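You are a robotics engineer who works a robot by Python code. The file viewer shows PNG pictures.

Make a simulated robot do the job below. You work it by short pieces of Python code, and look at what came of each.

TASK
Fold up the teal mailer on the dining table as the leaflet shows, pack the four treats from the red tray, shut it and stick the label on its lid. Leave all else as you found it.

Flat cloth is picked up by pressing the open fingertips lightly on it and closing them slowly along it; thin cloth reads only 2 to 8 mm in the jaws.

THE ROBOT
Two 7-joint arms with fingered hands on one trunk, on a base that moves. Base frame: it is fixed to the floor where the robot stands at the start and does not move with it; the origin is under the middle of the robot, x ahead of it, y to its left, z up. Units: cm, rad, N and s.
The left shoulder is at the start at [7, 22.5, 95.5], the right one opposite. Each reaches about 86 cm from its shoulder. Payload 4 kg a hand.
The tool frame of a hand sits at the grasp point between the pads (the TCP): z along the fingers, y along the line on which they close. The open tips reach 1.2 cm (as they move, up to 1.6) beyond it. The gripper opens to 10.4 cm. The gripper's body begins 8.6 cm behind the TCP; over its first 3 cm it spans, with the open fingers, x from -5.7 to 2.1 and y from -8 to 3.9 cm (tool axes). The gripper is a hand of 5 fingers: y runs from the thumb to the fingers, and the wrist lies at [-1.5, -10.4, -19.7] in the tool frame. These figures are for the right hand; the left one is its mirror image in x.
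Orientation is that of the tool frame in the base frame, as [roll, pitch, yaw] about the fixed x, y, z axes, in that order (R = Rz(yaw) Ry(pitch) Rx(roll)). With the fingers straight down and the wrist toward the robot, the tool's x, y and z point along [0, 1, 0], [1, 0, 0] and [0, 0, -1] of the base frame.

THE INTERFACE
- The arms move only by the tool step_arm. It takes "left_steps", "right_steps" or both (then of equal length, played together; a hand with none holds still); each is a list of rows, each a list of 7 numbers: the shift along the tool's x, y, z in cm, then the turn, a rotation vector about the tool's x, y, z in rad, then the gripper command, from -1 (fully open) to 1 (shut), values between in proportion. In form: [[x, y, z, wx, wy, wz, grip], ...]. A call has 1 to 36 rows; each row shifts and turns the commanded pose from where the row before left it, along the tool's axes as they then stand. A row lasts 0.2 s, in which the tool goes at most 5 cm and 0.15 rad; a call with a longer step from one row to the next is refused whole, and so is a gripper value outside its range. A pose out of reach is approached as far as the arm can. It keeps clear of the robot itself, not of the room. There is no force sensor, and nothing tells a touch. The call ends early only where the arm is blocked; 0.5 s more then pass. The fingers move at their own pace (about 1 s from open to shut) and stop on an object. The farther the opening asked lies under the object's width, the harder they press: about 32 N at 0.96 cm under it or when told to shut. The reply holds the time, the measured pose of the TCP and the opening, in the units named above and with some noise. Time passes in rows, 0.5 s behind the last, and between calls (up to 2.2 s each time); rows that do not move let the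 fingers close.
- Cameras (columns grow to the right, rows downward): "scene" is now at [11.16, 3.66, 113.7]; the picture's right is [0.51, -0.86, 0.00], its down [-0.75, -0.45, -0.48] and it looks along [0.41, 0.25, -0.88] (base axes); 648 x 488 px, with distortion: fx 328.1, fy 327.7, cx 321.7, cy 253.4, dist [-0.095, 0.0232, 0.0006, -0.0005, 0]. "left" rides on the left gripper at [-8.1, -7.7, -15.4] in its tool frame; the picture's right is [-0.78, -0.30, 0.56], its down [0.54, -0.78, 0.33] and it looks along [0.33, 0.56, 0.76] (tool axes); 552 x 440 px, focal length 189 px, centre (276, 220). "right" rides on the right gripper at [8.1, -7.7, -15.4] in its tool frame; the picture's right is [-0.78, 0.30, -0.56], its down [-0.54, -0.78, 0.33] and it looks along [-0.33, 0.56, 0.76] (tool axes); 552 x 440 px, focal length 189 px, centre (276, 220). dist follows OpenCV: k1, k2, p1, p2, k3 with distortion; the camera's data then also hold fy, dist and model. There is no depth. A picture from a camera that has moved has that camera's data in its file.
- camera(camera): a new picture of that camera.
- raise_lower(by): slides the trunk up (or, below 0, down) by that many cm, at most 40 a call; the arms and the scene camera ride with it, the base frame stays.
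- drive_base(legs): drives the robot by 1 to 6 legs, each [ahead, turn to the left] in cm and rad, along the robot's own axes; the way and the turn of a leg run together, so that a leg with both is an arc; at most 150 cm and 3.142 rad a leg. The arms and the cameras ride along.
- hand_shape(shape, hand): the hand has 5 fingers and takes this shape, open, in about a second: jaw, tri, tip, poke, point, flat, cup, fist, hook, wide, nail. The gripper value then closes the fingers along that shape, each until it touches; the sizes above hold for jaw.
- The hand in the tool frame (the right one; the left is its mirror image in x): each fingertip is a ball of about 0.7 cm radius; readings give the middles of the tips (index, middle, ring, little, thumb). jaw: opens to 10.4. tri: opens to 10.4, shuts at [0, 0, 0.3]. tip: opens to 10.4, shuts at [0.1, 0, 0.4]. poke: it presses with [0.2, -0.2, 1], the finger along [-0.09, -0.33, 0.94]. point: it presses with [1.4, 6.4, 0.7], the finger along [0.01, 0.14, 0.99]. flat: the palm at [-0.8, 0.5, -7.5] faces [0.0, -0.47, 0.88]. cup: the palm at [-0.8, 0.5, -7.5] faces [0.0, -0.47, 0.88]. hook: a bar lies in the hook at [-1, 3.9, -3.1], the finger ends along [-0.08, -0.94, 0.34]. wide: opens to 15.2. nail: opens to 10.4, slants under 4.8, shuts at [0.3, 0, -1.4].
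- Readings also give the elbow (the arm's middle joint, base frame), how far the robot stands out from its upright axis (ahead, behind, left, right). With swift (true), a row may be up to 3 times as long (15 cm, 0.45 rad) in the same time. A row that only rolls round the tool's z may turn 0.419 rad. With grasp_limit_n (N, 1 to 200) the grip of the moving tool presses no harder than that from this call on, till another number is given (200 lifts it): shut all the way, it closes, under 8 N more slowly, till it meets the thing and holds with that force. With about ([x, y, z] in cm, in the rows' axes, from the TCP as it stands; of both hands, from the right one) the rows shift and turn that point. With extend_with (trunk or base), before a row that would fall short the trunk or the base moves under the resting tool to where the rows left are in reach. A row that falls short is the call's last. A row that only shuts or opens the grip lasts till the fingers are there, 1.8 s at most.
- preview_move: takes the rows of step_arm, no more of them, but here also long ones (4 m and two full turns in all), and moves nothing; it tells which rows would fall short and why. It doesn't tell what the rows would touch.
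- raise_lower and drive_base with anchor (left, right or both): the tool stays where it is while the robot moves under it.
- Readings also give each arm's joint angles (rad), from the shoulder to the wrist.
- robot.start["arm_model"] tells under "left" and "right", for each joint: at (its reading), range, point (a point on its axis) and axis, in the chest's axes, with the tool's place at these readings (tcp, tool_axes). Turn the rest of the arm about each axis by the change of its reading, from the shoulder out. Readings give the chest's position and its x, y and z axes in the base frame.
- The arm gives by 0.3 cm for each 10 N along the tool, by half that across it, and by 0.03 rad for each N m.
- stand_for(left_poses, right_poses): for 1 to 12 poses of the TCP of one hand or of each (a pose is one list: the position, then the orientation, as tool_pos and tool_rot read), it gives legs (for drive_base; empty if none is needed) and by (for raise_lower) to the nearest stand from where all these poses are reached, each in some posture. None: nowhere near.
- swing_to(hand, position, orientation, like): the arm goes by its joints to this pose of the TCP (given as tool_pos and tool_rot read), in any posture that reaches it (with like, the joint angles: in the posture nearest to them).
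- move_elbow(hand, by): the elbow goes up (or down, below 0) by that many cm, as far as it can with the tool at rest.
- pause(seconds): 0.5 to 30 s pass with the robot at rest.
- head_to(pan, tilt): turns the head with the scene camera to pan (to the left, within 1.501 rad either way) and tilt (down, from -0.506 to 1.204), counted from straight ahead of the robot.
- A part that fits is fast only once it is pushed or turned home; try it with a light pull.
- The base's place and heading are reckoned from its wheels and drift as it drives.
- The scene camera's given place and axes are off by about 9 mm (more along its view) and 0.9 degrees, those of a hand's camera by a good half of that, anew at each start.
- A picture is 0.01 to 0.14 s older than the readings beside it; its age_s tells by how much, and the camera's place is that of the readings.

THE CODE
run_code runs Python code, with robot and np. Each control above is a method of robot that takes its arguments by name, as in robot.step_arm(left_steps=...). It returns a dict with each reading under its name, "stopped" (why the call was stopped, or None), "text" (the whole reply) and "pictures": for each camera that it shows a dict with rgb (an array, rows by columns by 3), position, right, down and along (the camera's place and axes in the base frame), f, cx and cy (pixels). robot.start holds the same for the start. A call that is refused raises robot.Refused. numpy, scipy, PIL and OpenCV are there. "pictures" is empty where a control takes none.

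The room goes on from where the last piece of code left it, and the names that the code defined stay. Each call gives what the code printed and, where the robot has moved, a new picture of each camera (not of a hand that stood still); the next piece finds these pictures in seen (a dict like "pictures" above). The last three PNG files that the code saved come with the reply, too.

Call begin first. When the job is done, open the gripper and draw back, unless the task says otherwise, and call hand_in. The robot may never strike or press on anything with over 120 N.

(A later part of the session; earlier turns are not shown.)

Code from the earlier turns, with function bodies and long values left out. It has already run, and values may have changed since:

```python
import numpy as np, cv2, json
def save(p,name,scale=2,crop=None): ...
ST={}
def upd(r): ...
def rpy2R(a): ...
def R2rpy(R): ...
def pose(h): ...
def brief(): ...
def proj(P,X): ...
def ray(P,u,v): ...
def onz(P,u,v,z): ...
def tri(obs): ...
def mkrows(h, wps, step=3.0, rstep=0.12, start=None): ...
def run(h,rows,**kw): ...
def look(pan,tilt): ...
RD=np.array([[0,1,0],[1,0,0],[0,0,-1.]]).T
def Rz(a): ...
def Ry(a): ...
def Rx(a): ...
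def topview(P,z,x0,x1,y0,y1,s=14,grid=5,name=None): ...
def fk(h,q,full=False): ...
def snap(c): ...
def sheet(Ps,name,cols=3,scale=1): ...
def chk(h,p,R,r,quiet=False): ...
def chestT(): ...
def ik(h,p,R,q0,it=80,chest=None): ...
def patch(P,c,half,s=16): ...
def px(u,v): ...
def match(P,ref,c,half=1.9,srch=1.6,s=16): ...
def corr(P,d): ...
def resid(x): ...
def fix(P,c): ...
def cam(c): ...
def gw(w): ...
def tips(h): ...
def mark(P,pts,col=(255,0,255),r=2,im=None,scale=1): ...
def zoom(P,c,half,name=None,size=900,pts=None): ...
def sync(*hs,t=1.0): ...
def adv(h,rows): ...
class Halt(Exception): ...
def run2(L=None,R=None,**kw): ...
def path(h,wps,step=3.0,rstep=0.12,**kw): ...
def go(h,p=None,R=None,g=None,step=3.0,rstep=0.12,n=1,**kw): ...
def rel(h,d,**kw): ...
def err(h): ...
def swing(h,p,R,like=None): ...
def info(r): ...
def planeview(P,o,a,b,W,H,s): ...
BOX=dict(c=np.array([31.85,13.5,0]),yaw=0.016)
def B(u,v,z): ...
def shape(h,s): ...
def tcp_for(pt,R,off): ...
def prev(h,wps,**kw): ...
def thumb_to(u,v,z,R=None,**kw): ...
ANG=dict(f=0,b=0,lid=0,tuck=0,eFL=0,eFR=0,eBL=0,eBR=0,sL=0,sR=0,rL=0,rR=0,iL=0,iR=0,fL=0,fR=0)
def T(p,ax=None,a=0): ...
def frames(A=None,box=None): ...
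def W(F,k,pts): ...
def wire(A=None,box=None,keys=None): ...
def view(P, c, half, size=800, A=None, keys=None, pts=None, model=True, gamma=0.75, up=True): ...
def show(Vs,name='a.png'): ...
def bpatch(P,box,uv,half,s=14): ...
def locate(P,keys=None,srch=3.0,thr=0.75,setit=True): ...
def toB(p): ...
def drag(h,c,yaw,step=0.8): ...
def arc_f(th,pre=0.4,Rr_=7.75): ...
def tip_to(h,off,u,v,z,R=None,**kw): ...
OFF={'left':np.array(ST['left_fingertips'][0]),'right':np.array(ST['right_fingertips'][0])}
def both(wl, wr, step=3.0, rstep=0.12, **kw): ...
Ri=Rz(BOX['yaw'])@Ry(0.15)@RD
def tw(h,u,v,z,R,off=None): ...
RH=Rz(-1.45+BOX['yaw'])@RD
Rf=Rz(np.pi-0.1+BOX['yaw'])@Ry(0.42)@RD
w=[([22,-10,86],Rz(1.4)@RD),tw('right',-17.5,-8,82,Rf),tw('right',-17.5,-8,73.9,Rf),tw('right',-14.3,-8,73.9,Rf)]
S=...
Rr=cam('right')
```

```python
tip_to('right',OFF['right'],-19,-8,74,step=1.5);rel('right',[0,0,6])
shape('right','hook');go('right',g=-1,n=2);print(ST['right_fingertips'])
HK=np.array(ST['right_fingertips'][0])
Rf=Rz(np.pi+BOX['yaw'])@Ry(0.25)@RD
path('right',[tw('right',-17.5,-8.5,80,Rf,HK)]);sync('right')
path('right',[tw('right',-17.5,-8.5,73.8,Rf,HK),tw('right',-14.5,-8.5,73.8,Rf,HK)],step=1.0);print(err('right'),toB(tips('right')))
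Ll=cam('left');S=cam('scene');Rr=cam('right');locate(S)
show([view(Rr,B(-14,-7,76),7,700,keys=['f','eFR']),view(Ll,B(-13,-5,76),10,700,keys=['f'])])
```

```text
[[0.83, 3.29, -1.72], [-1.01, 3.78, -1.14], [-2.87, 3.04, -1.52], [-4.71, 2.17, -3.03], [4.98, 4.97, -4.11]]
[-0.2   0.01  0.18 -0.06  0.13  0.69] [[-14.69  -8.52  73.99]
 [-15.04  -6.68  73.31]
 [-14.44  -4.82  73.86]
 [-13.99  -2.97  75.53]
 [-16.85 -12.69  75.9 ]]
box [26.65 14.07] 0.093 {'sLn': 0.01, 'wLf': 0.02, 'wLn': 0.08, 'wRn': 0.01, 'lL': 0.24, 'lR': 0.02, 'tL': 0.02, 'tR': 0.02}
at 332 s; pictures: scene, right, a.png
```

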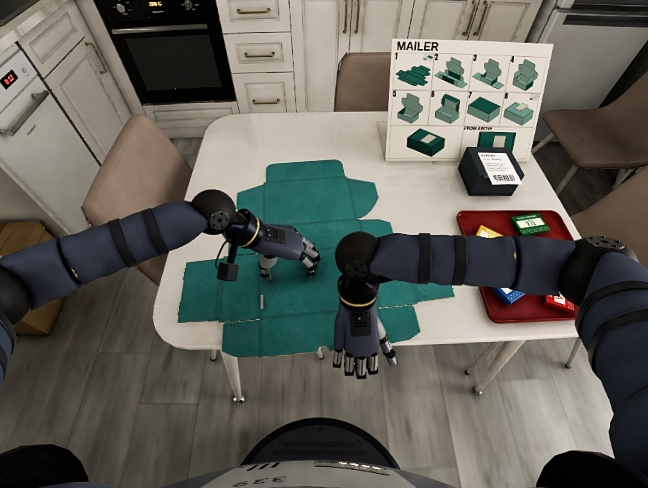

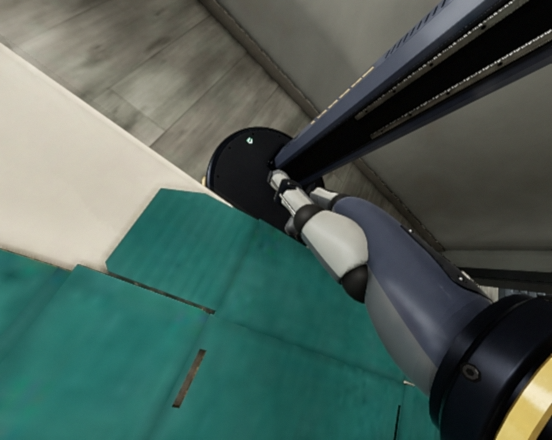

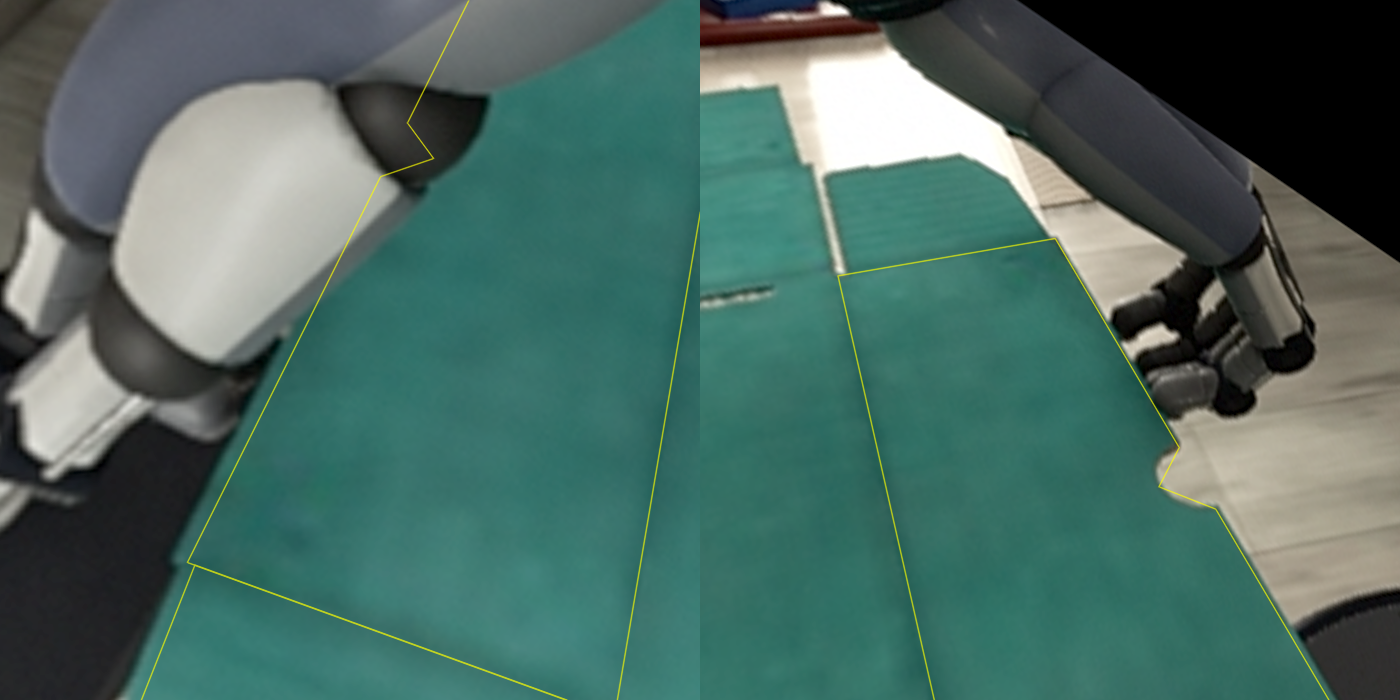

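```python
rel('right',[-2.5,0,0]);rel('right',[0,0,9])
path('right',[([22,-12,86],Rz(1.4)@RD),([30,-14,86],Rz(0.1)@RD)])
rel('left',[0,0,8]);go('left',[30,40,86],Rz(-0.1)@RD)
for h in('left','right'): shape(h,'nail')
both([(None,None,0.1)]*4,[(None,None,0.1)]*4);sync()
OFF={'left':np.array(ST['left_fingertips'][0]),'right':np.array(ST['right_fingertips'][0])};print(OFF)
S=cam('scene');locate(S)
Ri=Rz(BOX['yaw'])@Ry(0.15)@RD
both([tw('left',9,24.5,79,Ri)],[tw('right',9,-24.5,79,Ri)]);sync()
both([tw('left',9,24.5,75.55,Ri)],[tw('right',9,-24.5,75.55,Ri)],step=0.8)
both([tw('left',7.7,24.5,75.55,Ri)],[tw('right',7.7,-24.5,75.55,Ri)],step=0.5)
BOX.update(c=np.array([23.7,13.9,0]),yaw=0.012);Ri=Rz(BOX['yaw'])@Ry(0.15)@RD
both([tw('left',7.7,24.5,75.55,Ri)],[tw('right',7.7,-24.5,75.55,Ri)],step=0.6)
both([tw('left',8.7,24.5,75.7,Ri),tw('left',8.7,24.5,84,Ri)],[tw('right',8.7,-24.5,75.7,Ri),tw('right',8.7,-24.5,84,Ri)],step=2)
S=cam('scene');locate(S)
shape('left','jaw')
RH=Rz(-1.45+BOX['yaw'])@RD
path('left',[(B(3,6,82),RH,gw(7))]);sync('left')
go('left',B(3,6,76.8),step=1.5);go('left',B(3,6,75.75));print(err('left'),toB(tips('left')))
TH=np.array(ST['right_fingertips'][4])
Rt=Rz(0.15)@Ry(-0.35)@RD
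w=[tw('right',-8,-14,83,Rt,TH),tw('right',-17.3,-7,80,Rt,TH),tw('right',-17.3,-7,73.8,Rt,TH),tw('right',-14.3,-7,73.8,Rt,TH)]
if prev('right',w):
    path('right',w[:2]);sync('right');path('right',w[2:3],step=1.2);print(err('right'),toB(tips('right')));brief()
    Rr=cam('right');show([view(Rr,B(-14,-7,76),7,700,keys=['f','eFR'])])
```

```text
{'left': array([-0.1 ,  3.15, -1.38]), 'right': array([ 0.09,  3.02, -1.43])}
box [26.72 14.11] 0.094 {'sLf': 0.0, 'sLn': 0.07, 'sRf': 0.07, 'sRn': 0.0, 'wLf': 0.01, 'wLn': 0.08, 'wRf': 0.07, 'wRn': 0.01, 'lL': 0.06, 'lR': 0.01, 'tL': 0.01, 'tR': 0.01}
box [23.8  14.25] 0.014 {'sLf': 0.07, 'sLn': 0.01, 'sRf': 0.01, 'sRn': 0.01, 'wLn': 0.0, 'wRn': 0.01, 'lL': 0.01, 'lR': 0.01, 'tL': 0.01, 'tR': 0.06}
[ 0.03 -0.06  0.54 -0.26 -0.27 -0.12] [[ 2.91  1.76 75.88]
 [ 4.62  1.99 75.85]
 [ 6.34  2.01 76.33]
 [ 7.81  2.06 77.66]
 [ 2.53 10.21 76.04]]
right right hand would fall short: row 4 (row 4: the arm would meet the robot's body; short by 3.4 cm and 0.0 rad; another posture of the arm reaches the last pose; with extend_with the robot looks for a place from which the rows are in reach)
at 364 s; pictures: scene, right, left
```

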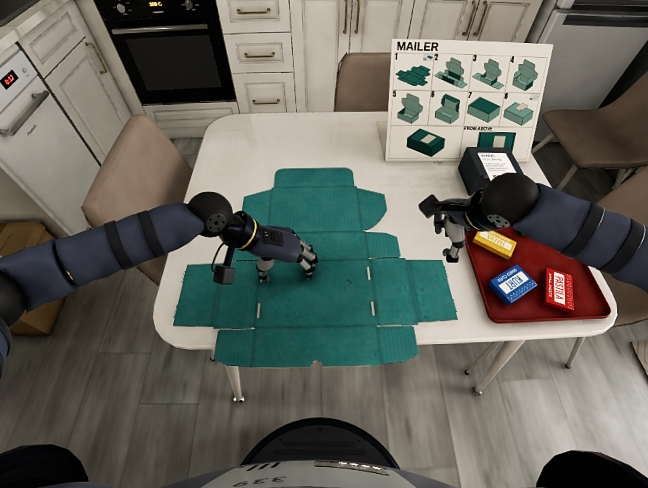

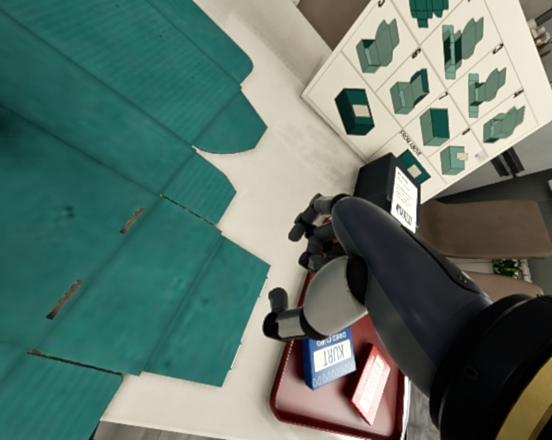

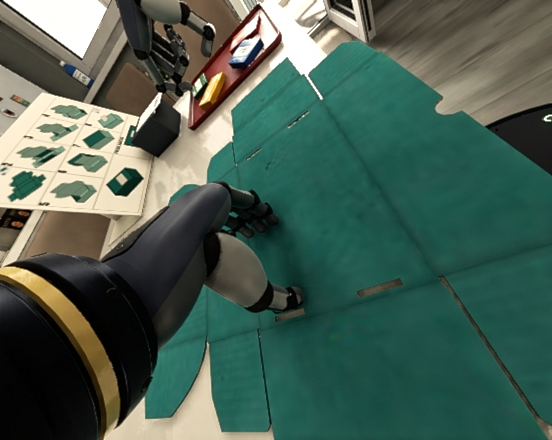

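```python
for yw in (0.4,0.6,0.8):
    Rt=Rz(yw)@Ry(-0.35)@RD
    w=[tw('right',-8,-14,83,Rt,TH),tw('right',-17.0,-8,78,Rt,TH),tw('right',-17.0,-8,73.8,Rt,TH),tw('right',-14.3,-8,73.8,Rt,TH),tw('right',-8,-8,82,Rt,TH)]
    prev('right',w)
```

```text
right every row is in reach
right every row is in reach
right every row is in reach
at 364 s; pictures: scene
```

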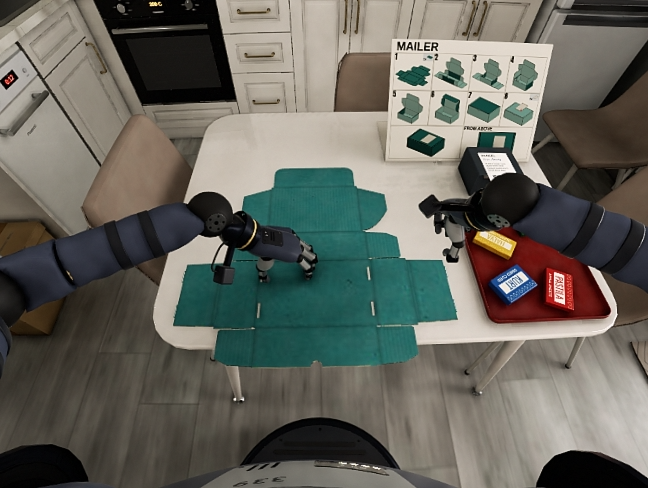

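```python
Rt=Rz(0.45)@Ry(-0.35)@RD
w=[tw('right',-8,-14,83,Rt,TH),tw('right',-17.0,-8,78,Rt,TH),tw('right',-17.0,-8,73.6,Rt,TH),tw('right',-14.2,-8,73.6,Rt,TH)]
path('right',w[:2]);sync('right');path('right',w[2:],step=1.0);print(err('right'),toB(tips('right')))
Rr=cam('right');V0=view(Rr,B(-14,-7,76),7,600,keys=['f','eFR'])
def fpt(th,r=6.4,d=0.9,v=-8):
    t=np.radians(th);return (-7.7-r*np.cos(t)-d*np.sin(t),v,75.1+r*np.sin(t)-d*np.cos(t))
path('right',[tw('right',*fpt(th),Rt,TH) for th in range(0,46,5)]);print(err('right'),toB(tips('right')[4]),err('left'))
Ll=cam('left');Rr=cam('right')
show([V0,view(Rr,B(-11,5,77),14,600,A=dict(f=45),keys=['f','eFL','base']),view(Ll,B(-11,0,77),14,600,A=dict(f=45),keys=['f','eFR','base'])])
```

```text
[-0.09 -0.07  0.34  0.4  -0.16 -0.1 ] [[ -9.14  -5.63  76.02]
 [-12.59  -8.39  77.89]
 [-12.47 -10.04  78.54]
 [-12.29 -11.2   79.13]
 [-14.29  -8.07  73.92]]
[-0.18 -0.35 -0.18  0.09  0.2  -0.1 ] [-13.05  -8.34  78.81] [ 0.22 -0.06  0.94 -0.12 -0.48  0.29]
at 373 s; pictures: scene, right, left, a.png
```

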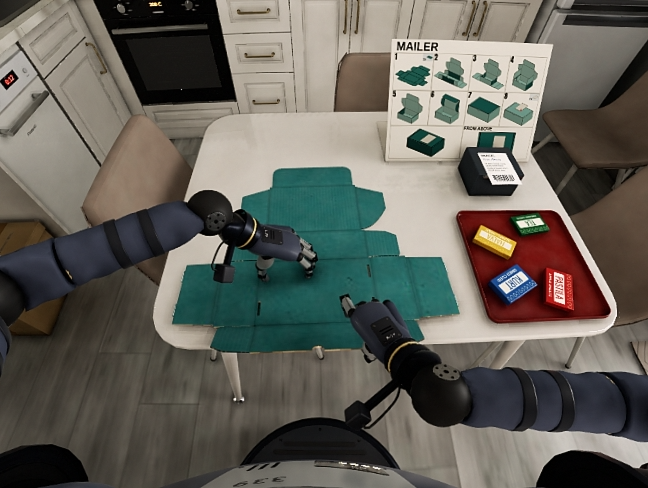

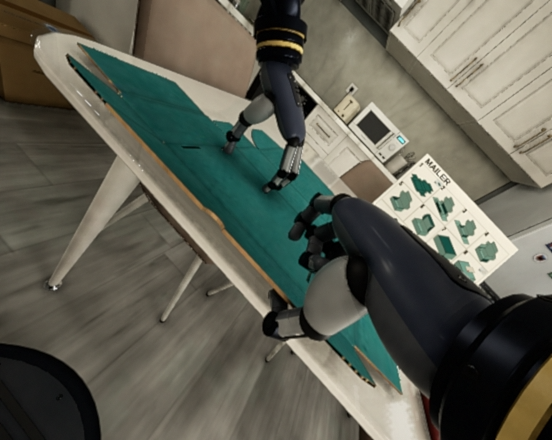

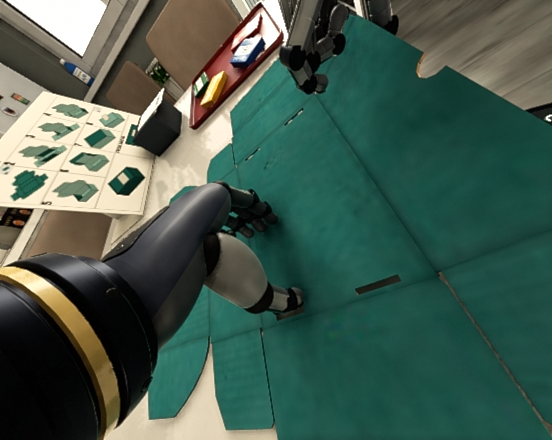

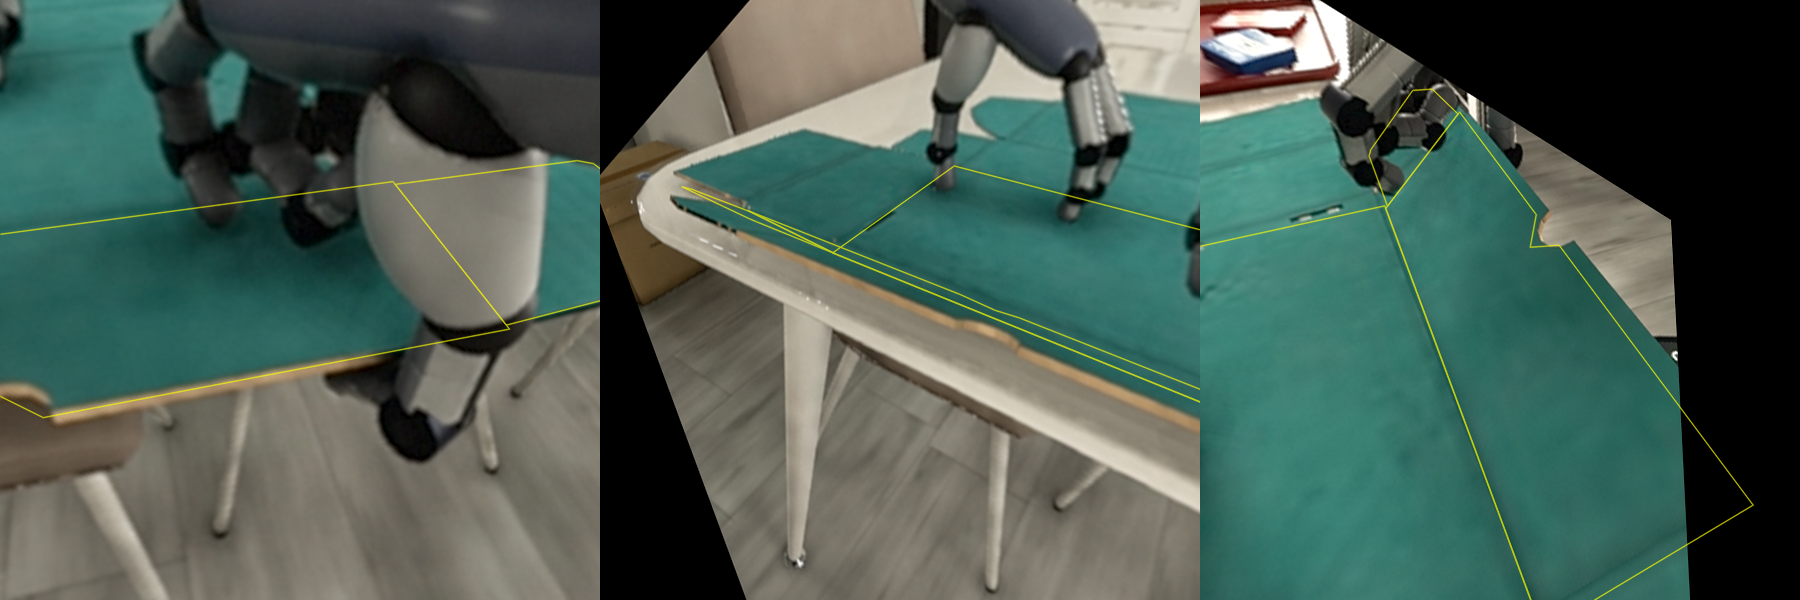

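```python
S=cam('scene')
VA=view(S,B(-8,0,77),21,900,model=False);VB=view(Ll,B(-9,0,77),16,900,model=False)
show([VA,VB]);print(toB(tips('left')))
```

```text
[[ 3.08  1.61 76.33]
 [ 4.92  1.87 76.31]
 [ 6.56  2.03 76.73]
 [ 8.02  2.08 78.07]
 [ 2.67 10.35 76.36]]
at 373 s; pictures: a.png
```

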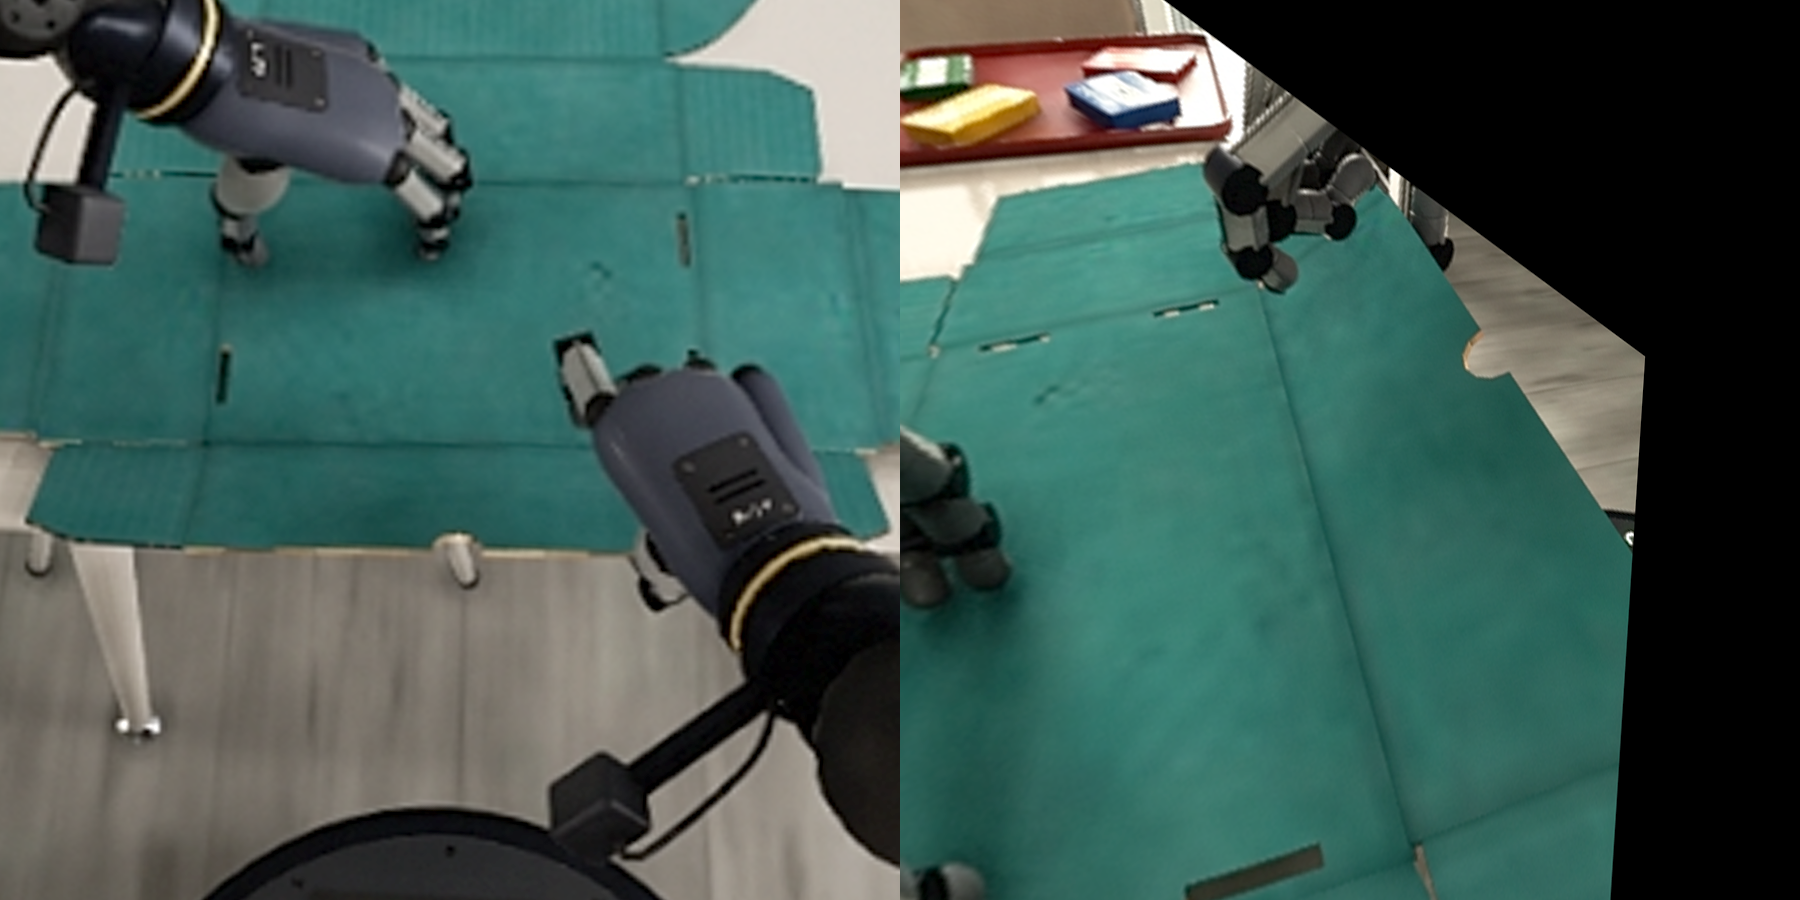

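```python
def t2(VA,a,VB,b):
    X,r=tri([(VA,*a),(VB,*b)]);return toB(X),r.round(2)
print('notch L corner',t2(VA,(436,549),VB,(1510-900,372)))
print('notch R corner',t2(VA,(478,549),VB,(1480-900,330)))
print('hinge corner L',t2(VA,(205,444),VB,(1415-900,846)))
print('slot Ln front',t2(VA,(223,404),VB,(1322-900,856)))
print('slot Rf front',t2(VA,(685,266),VB,(1047-900,337)))
print('rear corner R',t2(VA,(692,182),VB,(935-900,351)))
```

```text
notch L corner (array([-14.  ,   0.55,  80.18]), array([0.17, 0.17]))
notch R corner (array([-13.88,  -1.36,  80.36]), array([0., 0.]))
hinge corner L (array([-7.74, 11.59, 76.32]), array([0.01, 0.01]))
slot Ln front (array([-5.54, 11.11, 75.89]), array([0.12, 0.12]))
slot Rf front (array([  2.97, -11.6 ,  75.5 ]), array([0.01, 0.01]))
rear corner R (array([  8.18, -12.21,  75.17]), array([0.03, 0.03]))
at 373 s; pictures: none, as the robot has not moved
```

```python
path('right',[tw('right',*fpt(th),Rt,TH) for th in (35,25,15,5,0,-5)]);print(err('left'))
Ll=cam('left');S=cam('scene');locate(S)
show([view(Ll,B(-11,0,77),14,600,A=dict(f=a),keys=['f','eFR','base']) for a in (0,10)])
rel('left',[0,0,2]);sync('left');go('left',B(-3,5.5,77.5));go('left',B(-3,5.5,75.75),step=0.8);print(err('left'),toB(tips('left')))
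```

```text
[ 0.03 -0.3   0.6   0.05 -0.34 -0.06]
box [23.94 14.19] 0.024 {'sLn': 0.06, 'sRf': 0.01, 'sRn': 0.06, 'wLf': 0.02, 'wLn': 0.08, 'wRf': 0.01, 'wRn': 0.01, 'lL': 0.02, 'lR': 0.01, 'tL': 0.06, 'tR': 0.06}
[ 0.07 -0.13  0.56 -0.45 -0.18  0.05] [[-3.03  1.18 75.94]
 [-1.35  1.42 75.92]
 [ 0.34  1.42 76.36]
 [ 1.82  1.46 77.69]
 [-3.29  9.73 75.99]]
at 378 s; pictures: scene, right, left, a.png
```

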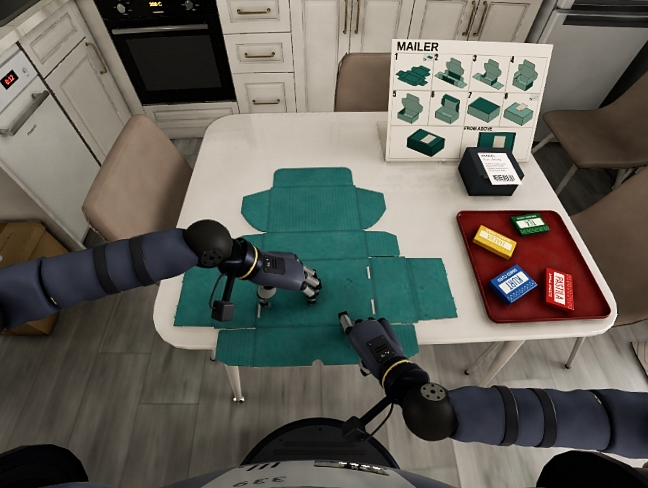

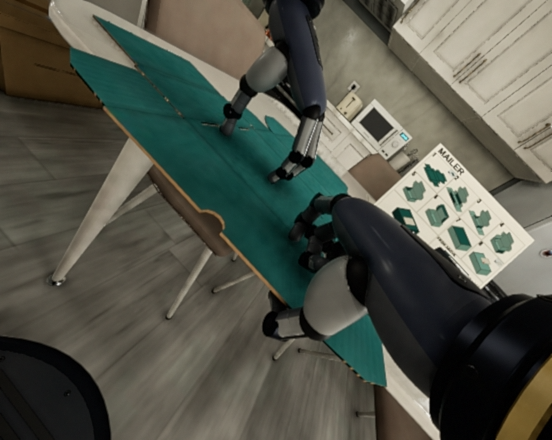

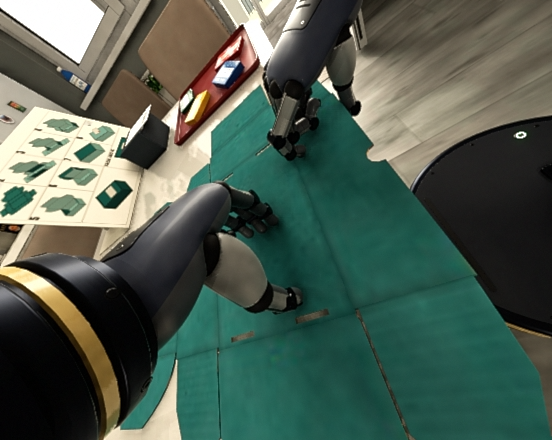

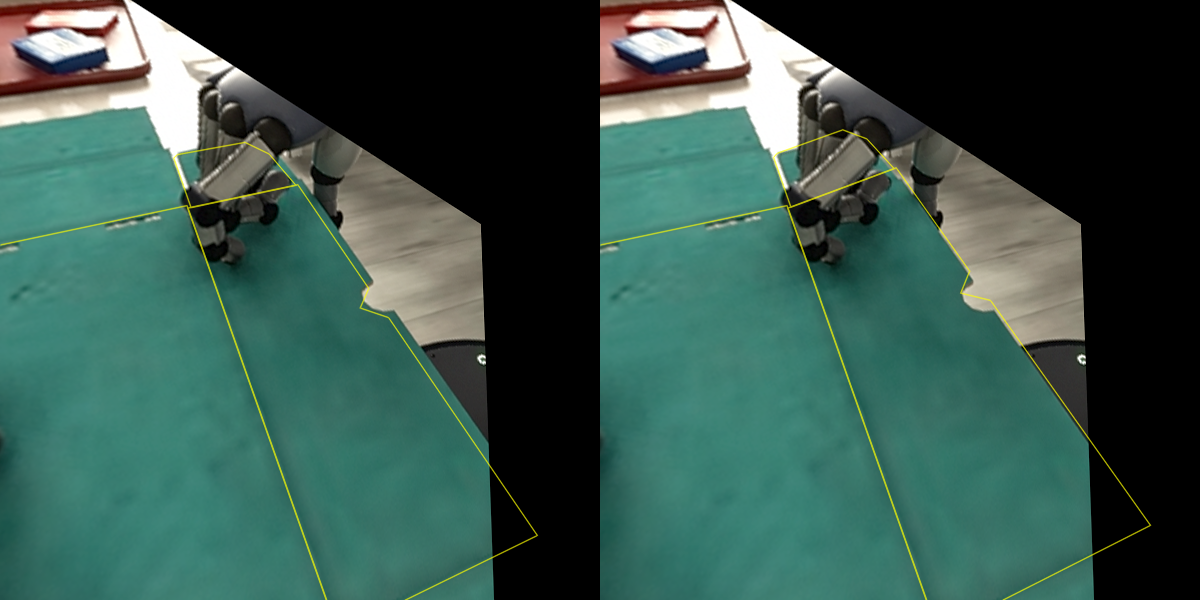

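```python
for a,b in ((0,50),(55,95)):
    path('right',[tw('right',*fpt(th),Rt,TH) for th in range(a,b+1,5)]);print(b,err('right'),toB(tips('right')[4]),err('left'))
Ll=cam('left');Rr=cam('right');S=cam('scene');locate(S,setit=False)
show([view(Rr,B(-8,5,77),14,700,A=dict(f=95),keys=['f','eFL','base']),view(Ll,B(-8,0,77),14,700,A=dict(f=95),keys=['f','eFR','base'])])
```

```text
50 [-0.01 -0.17 -0.25  0.17  0.04 -0.1 ] [-12.48  -8.14  79.13] [ 0.26 -0.18  0.69 -0.78 -0.33  0.11]
95 [ 0.   -0.06 -0.04  0.15  0.22 -0.22] [-8.   -8.03 81.48] [ 0.38 -0.24  0.6  -0.52 -0.53  0.11]
box [24.81 14.12] 0.093 {'wLn': 0.07, 'wRf': 0.02, 'wRn': 0.02, 'lL': 0.1, 'lR': 0.05, 'tL': 0.03, 'tR': 0.05}
at 383 s; pictures: scene, right, a.png
```

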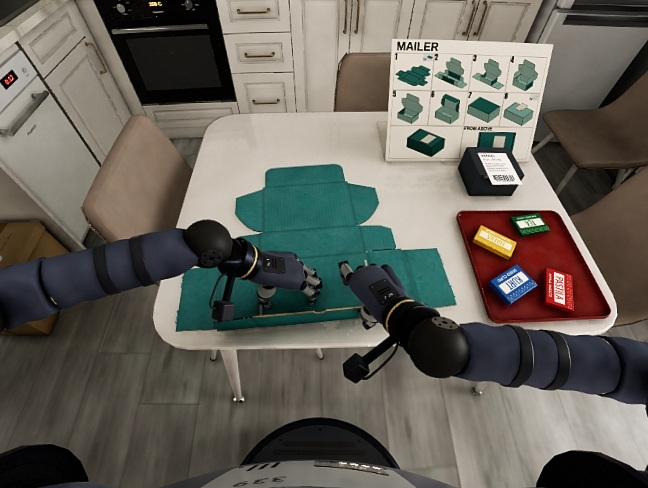

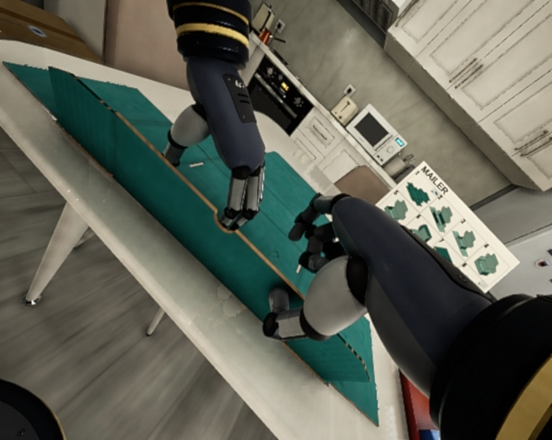

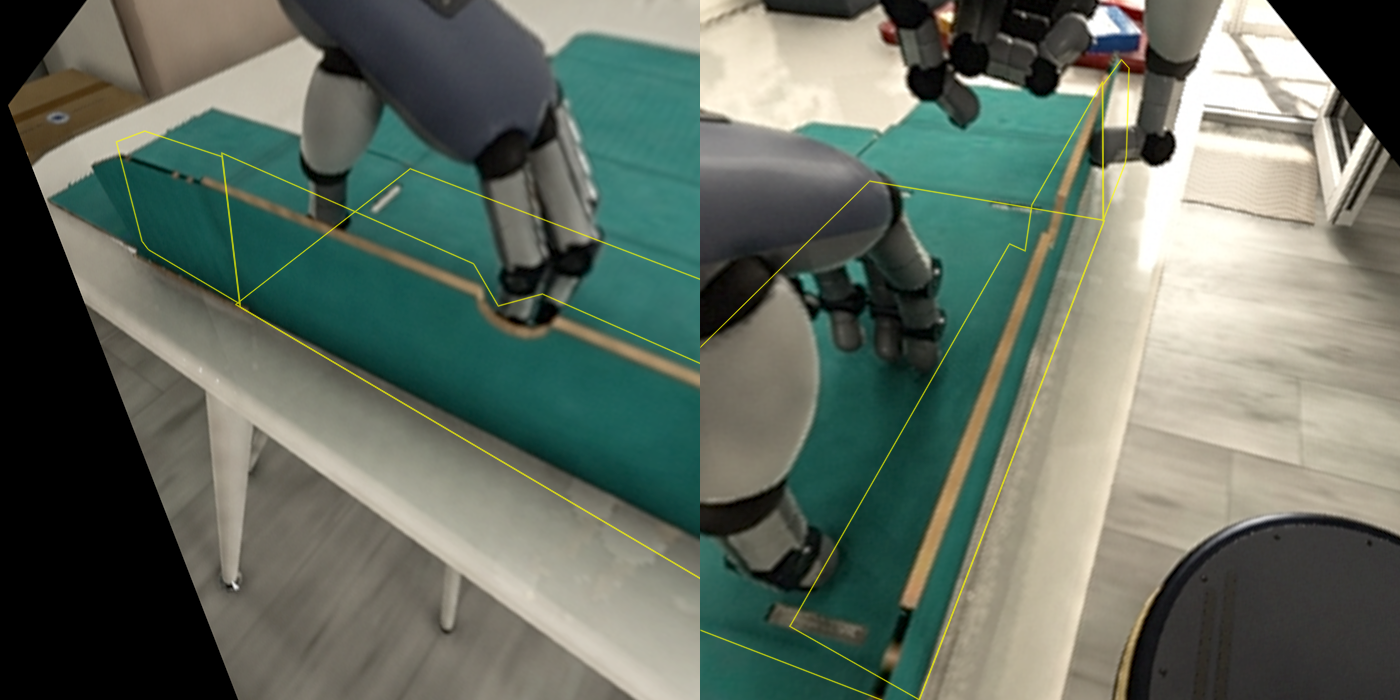

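```python
locate(S)
def edgefit(P,key,a,b,lo=0,hi=180,A=None,color='tan'):
    im=P['rgb'].astype(np.float32);sc=(im[:,:,0]-im[:,:,2])/(im.sum(2)+30)
    ths=np.arange(lo,hi,0.5);out=[];seg=np.linspace(a,b,60)
    for th in ths:
        uv=proj(P,W(frames({**(A or {}),key:th}),key,seg)).astype(np.float32)
        out.append(cv2.remap(sc,uv[:,:1],uv[:,1:],cv2.INTER_LINEAR,borderValue=0).mean())
    i=int(np.argmax(out));return ths[i],round(float(out[i]),3)
print('held',edgefit(Ll,'f',(-7.65,-6),(-7.65,11)),edgefit(Rr,'f',(-7.65,-6),(-7.65,11)),edgefit(S,'f',(-7.65,-3),(-7.65,11)))
path('right',[tw('right',*fpt(th),Rt,TH) for th in range(80,29,-5)]);upd(robot.pause(seconds=1))
Ll=cam('left');Rr=cam('right');S=cam('scene')
print('free',edgefit(Ll,'f',(-7.65,-6),(-7.65,11)),edgefit(Rr,'f',(-7.65,-6),(-7.65,11)),edgefit(S,'f',(-7.65,-3),(-7.65,11)))
a=edgefit(Rr,'f',(-7.65,-6),(-7.65,11))[0]
show([view(Rr,B(-8,5,77),14,700,A=dict(f=a),keys=['f','eFL','base']),view(Ll,B(-8,0,77),14,700,A=dict(f=a),keys=['f','eFR','base'])])
```

```text
box [24.81 14.12] 0.093 {'wLn': 0.07, 'wRf': 0.02, 'wRn': 0.02, 'lL': 0.1, 'lR': 0.05, 'tL': 0.03, 'tR': 0.05}
held (np.float64(81.5), 0.221) (np.float64(82.0), 0.145) (np.float64(82.5), 0.064)
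free (np.float64(48.0), 0.181) (np.float64(48.0), 0.197) (np.float64(47.5), 0.111)
at 387 s; pictures: scene, right, a.png
```

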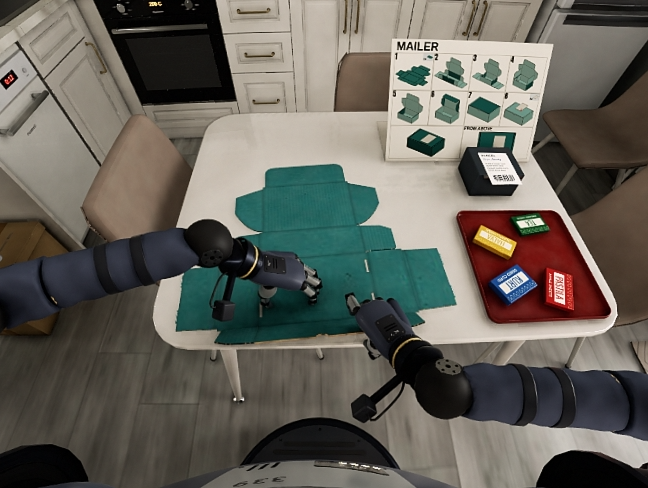

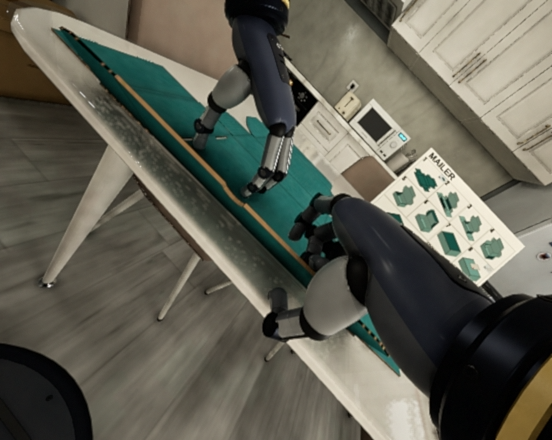

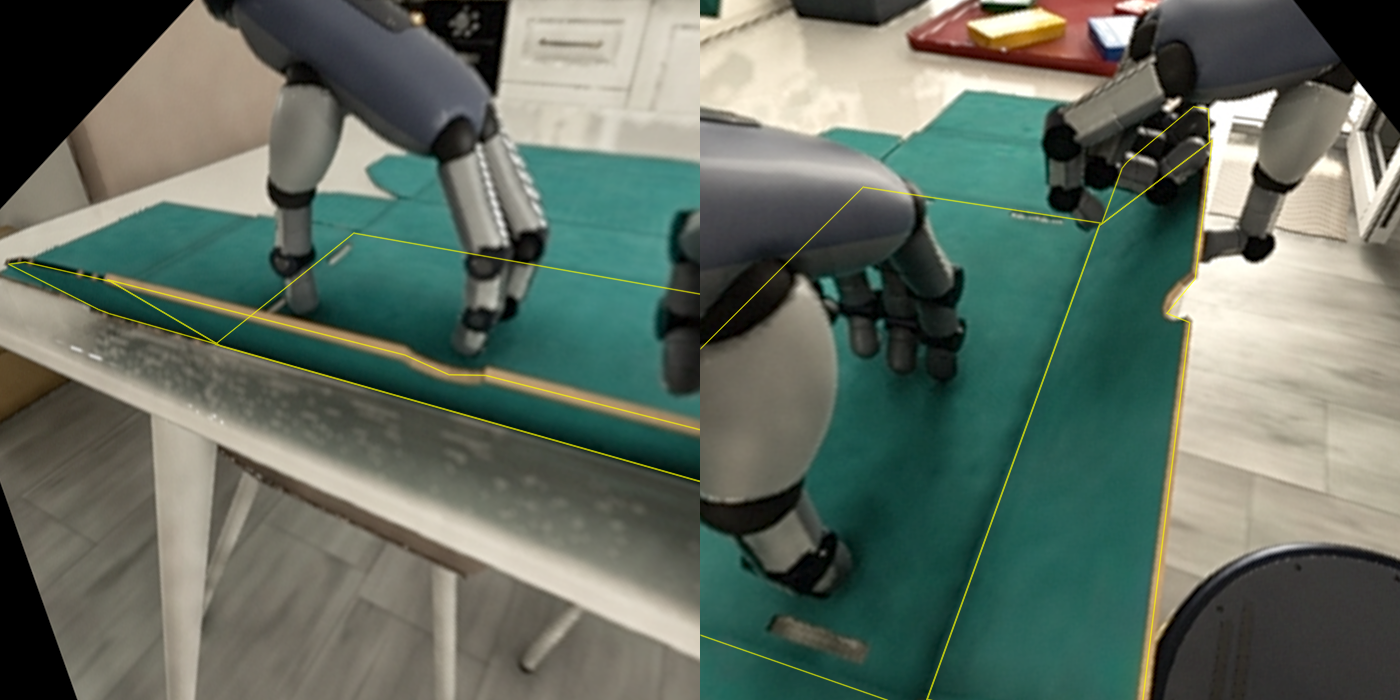

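```python
rel('left',[0,0,2]);sync('left');RH=Rz(-1.5+BOX['yaw'])@RD
go('left',B(2.2,5.5,77.5),RH);go('left',B(2.2,5.5,75.6),step=0.8);print(err('left'),toB(tips('left'))[[0,4]])
Rt=Rz(0.3)@Ry(-0.35)@RD
w=[tw('right',*fpt(th,v=-6.5),Rt,TH) for th in range(40,121,5)]
if prev('right',w):
    path('right',w,rstep=0.06);print(err('right'),toB(tips('right')[[0,4]]),err('left'))
    Ll=cam('left');Rr=cam('right');S=cam('scene');locate(S)
    print('held',edgefit(Ll,'f',(-7.65,-6),(-7.65,11)),edgefit(Rr,'f',(-7.65,-6),(-7.65,11)),edgefit(S,'f',(-7.65,-3),(-7.65,11)))
```

```text
[ 0.24 -0.23  0.82 -0.42 -0.13  0.08] [[ 2.13  1.08 76.03]
 [ 2.06  9.54 76.11]]
right every row is in reach
[-0.14 -0.3  -0.01  0.29  0.23 -0.39] [[ 0.23 -5.59 83.07]
 [-5.46 -6.79 81.  ]] [ 0.22 -0.23  0.75 -0.67 -0.35  0.42]
box [25.16 13.96] 0.117 {'wLf': 0.07, 'wLn': 0.04, 'wRf': 0.06, 'wRn': 0.22, 'lL': 0.65, 'lR': 0.07, 'tL': 0.04, 'tR': 0.07}
held (np.float64(118.0), 0.155) (np.float64(64.5), 0.049) (np.float64(2.5), 0.058)
at 395 s; pictures: scene, right, left
```

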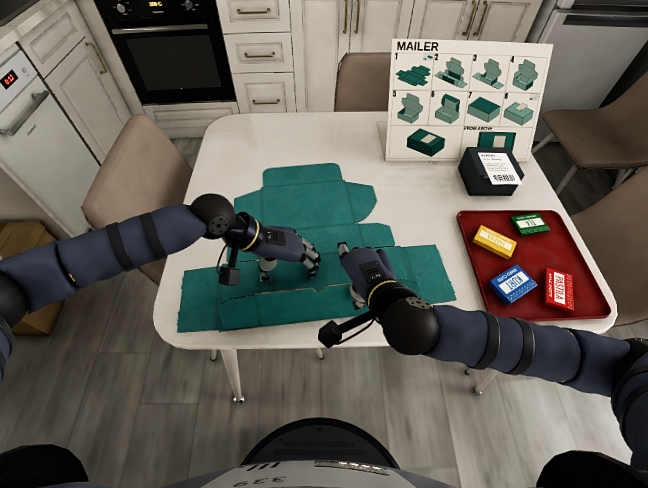

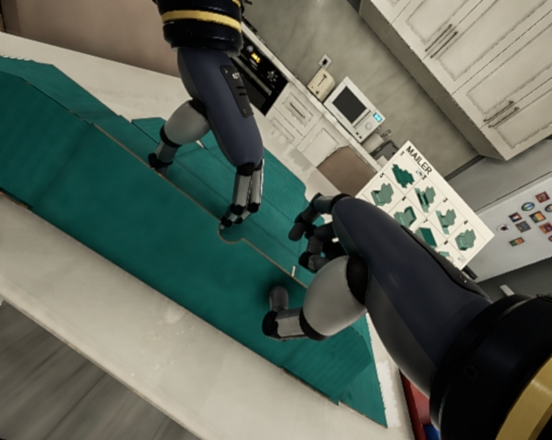

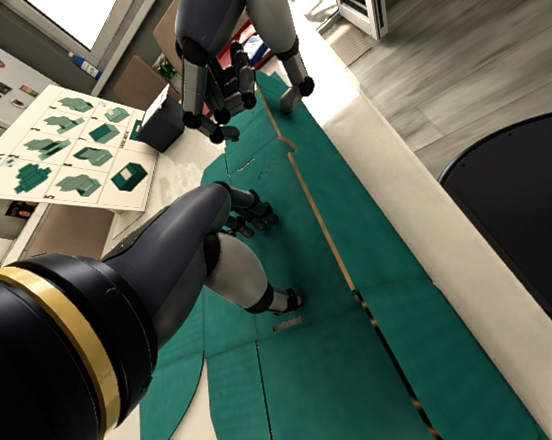

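```python
def fold_f(a,b,v=-6.5):
    st=5 if b>a else -5
    path('right',[tw('right',*fpt(th,v=v),Rt,TH) for th in list(np.arange(a,b,st))+[b]],rstep=0.06)
def meas_f(tag):
    global Ll
    Ll=cam('left');a=edgefit(Ll,'f',(-7.65,-3),(-7.65,11),30,170);print(tag,a);return a[0]
fold_f(115,65);upd(robot.pause(seconds=1));meas_f('free')
fold_f(70,130);S=cam('scene');locate(S);meas_f('held')
fold_f(125,75);upd(robot.pause(seconds=1));meas_f('free');upd(robot.pause(seconds=5));ANG['f']=meas_f('free 5s later')
```

```text
free (np.float64(76.0), 0.212)
box [25.37 13.96] 0.134 {'wLf': 0.02, 'wLn': 0.06, 'wRf': 0.02, 'lR': 0.01, 'tL': 0.01, 'tR': 0.07}
held (np.float64(129.5), 0.089)
free (np.float64(87.0), 0.218)
free 5s later (np.float64(87.0), 0.218)
at 410 s; pictures: scene, right
```

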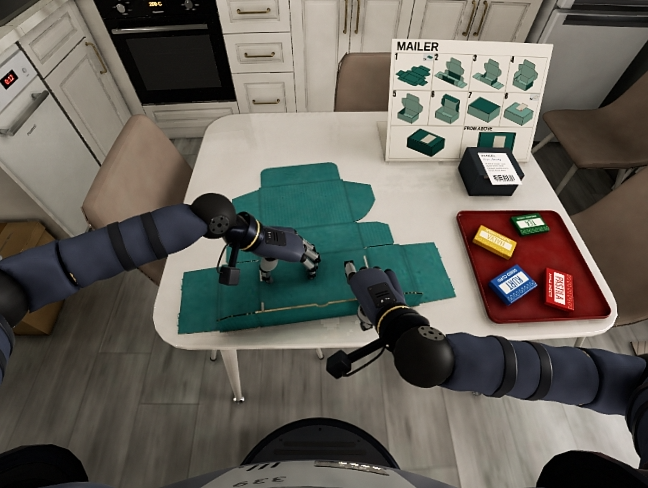

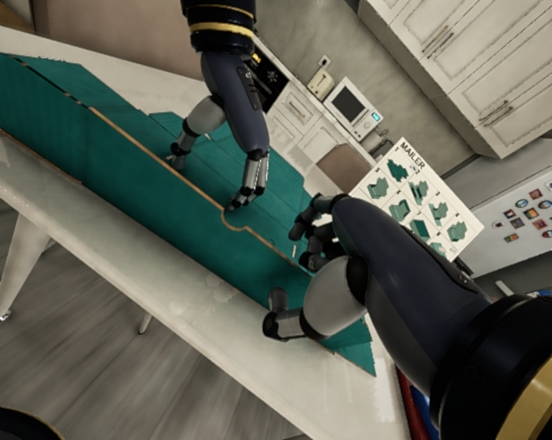

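```python
rel('right',[-1,0,7]);go('right',[24,-18,92],Rz(0.6)@RD)
rel('left',[0,0,13]);sync()
S=cam('scene');locate(S)
Rp=Rz(BOX['yaw'])@Ry(0.15)@RD
w=[(B(-8.0,4.5,88),Rp,gw(4)),(B(-8.0,4.5,81.5),Rp,gw(4))]
if prev('left',w):
    path('left',w[:1]);sync('left');path('left',w[1:],step=1.5);print(toB(tips('left')))
    S=cam('scene');Ll=cam('left');Rr=cam('right')
    show([view(Ll,B(-8,4,81),8,700,keys=['f']),view(Rr,B(-8,2,80),12,700,keys=['f'])])
```

```text
STOP/SHORT None ['right hand out of reach, approached as far as the arm can: row 3 (row 3: joint 4 at its end (1 is at the shoulder); short by 0.6 cm and 0.0 rad)']
left [26.72 19.59 76.3 ] [3.132, -0.003, 0.168] w 7.1 jaw q [0.951, 0.695, -1.361, 1.726, 1.375, -0.848, -0.504] elb [9.18, 55.77, 100.78]
right [18.58  6.76 86.86] [2.791, -0.005, 1.863] w 4.72 nail q [0.609, 0.744, -1.302, 2.508, -0.119, -1.456, 1.18] elb [0.74, -29.85, 95.22]
t 411.7 stopped None chest [-20.5, 14.06, 115.75] base [-20.71, 14.62, -0.016]
Traceback (most recent call last):
  File "code18", line 35, in rel
    def rel(h,d,**kw): return go(h,CMD[h][0]+np.array(d,float),**kw)
                              ~~^^^^^^^^^^^^^^^^^^^^^^^^^^^^^^^^^^^^
  File "code18", line 34, in go
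    return path(h,[(p,R,g,n)],step,rstep,**kw)
  File "code18", line 32, in path
    return run2(**{'L' if h=='left' else 'R':rows},**kw)
  File "code18", line 26, in run2
    raise Halt()
Halt
at 412 s; pictures: scene, right
```

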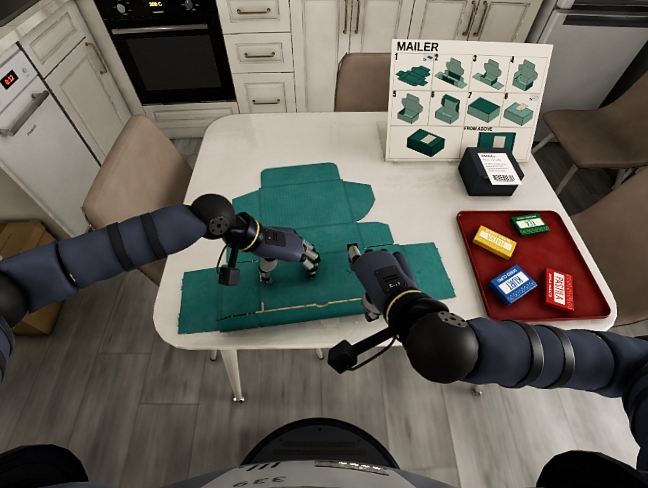

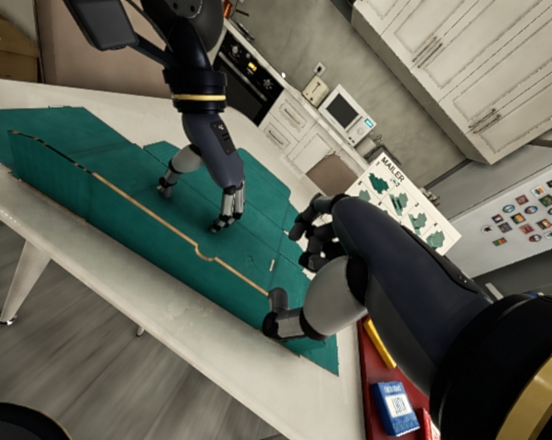

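```python
path('right',[([28,0,88],Rz(0.5)@RD),([32,-16,90],Rz(0.6)@RD)])
rel('left',[0,0,12]);sync()
S=cam('scene');locate(S)
Rp=Rz(BOX['yaw'])@Ry(0.15)@RD
w=[(B(-8.0,4.5,87),Rp,gw(4)),(B(-8.0,4.5,81.5),Rp,gw(4))]
if prev('left',w):
    path('left',w[:1]);sync('left');path('left',w[1:],step=1.5);print(toB(tips('left')))
    S=cam('scene');Ll=cam('left');Rr=cam('right')
    show([view(Ll,B(-8,4,81),8,700,keys=['f']),view(Rr,B(-8,2,80),12,700,keys=['f'])])
brief()
```

```text
box [25.38 13.97] 0.134 {'sLf': 0.07, 'sRf': 0.0, 'wLf': 0.08, 'wLn': 0.06, 'wRf': 0.01, 'wRn': 0.01, 'lR': 0.01, 'tL': 0.01, 'tR': 0.07}
left every row is in reach
[[ -5.58   3.78  80.54]
 [ -5.6    5.39  80.52]
 [ -5.4    7.12  80.8 ]
 [ -5.07   8.71  82.  ]
 [-10.98   4.28  81.45]]
left [16.68 17.19 81.33] [-2.987, 0.006, 1.704] w 3.9 jaw q [1.096, 0.45, -1.623, 2.229, 0.602, -1.784, 1.861] elb [14.46, 48.56, 101.6]
right [ 32.34 -15.82  90.09] [3.14, 0.003, 2.174] w 4.71 nail q [0.988, 1.192, -1.044, 1.869, 1.367, -0.965, -0.002] elb [-2.07, -38.94, 108.8]
t 422.5 stopped None chest [-20.43, 14.01, 115.66] base [-20.71, 14.62, -0.016]
at 422 s; pictures: scene, right, left, a.png
```

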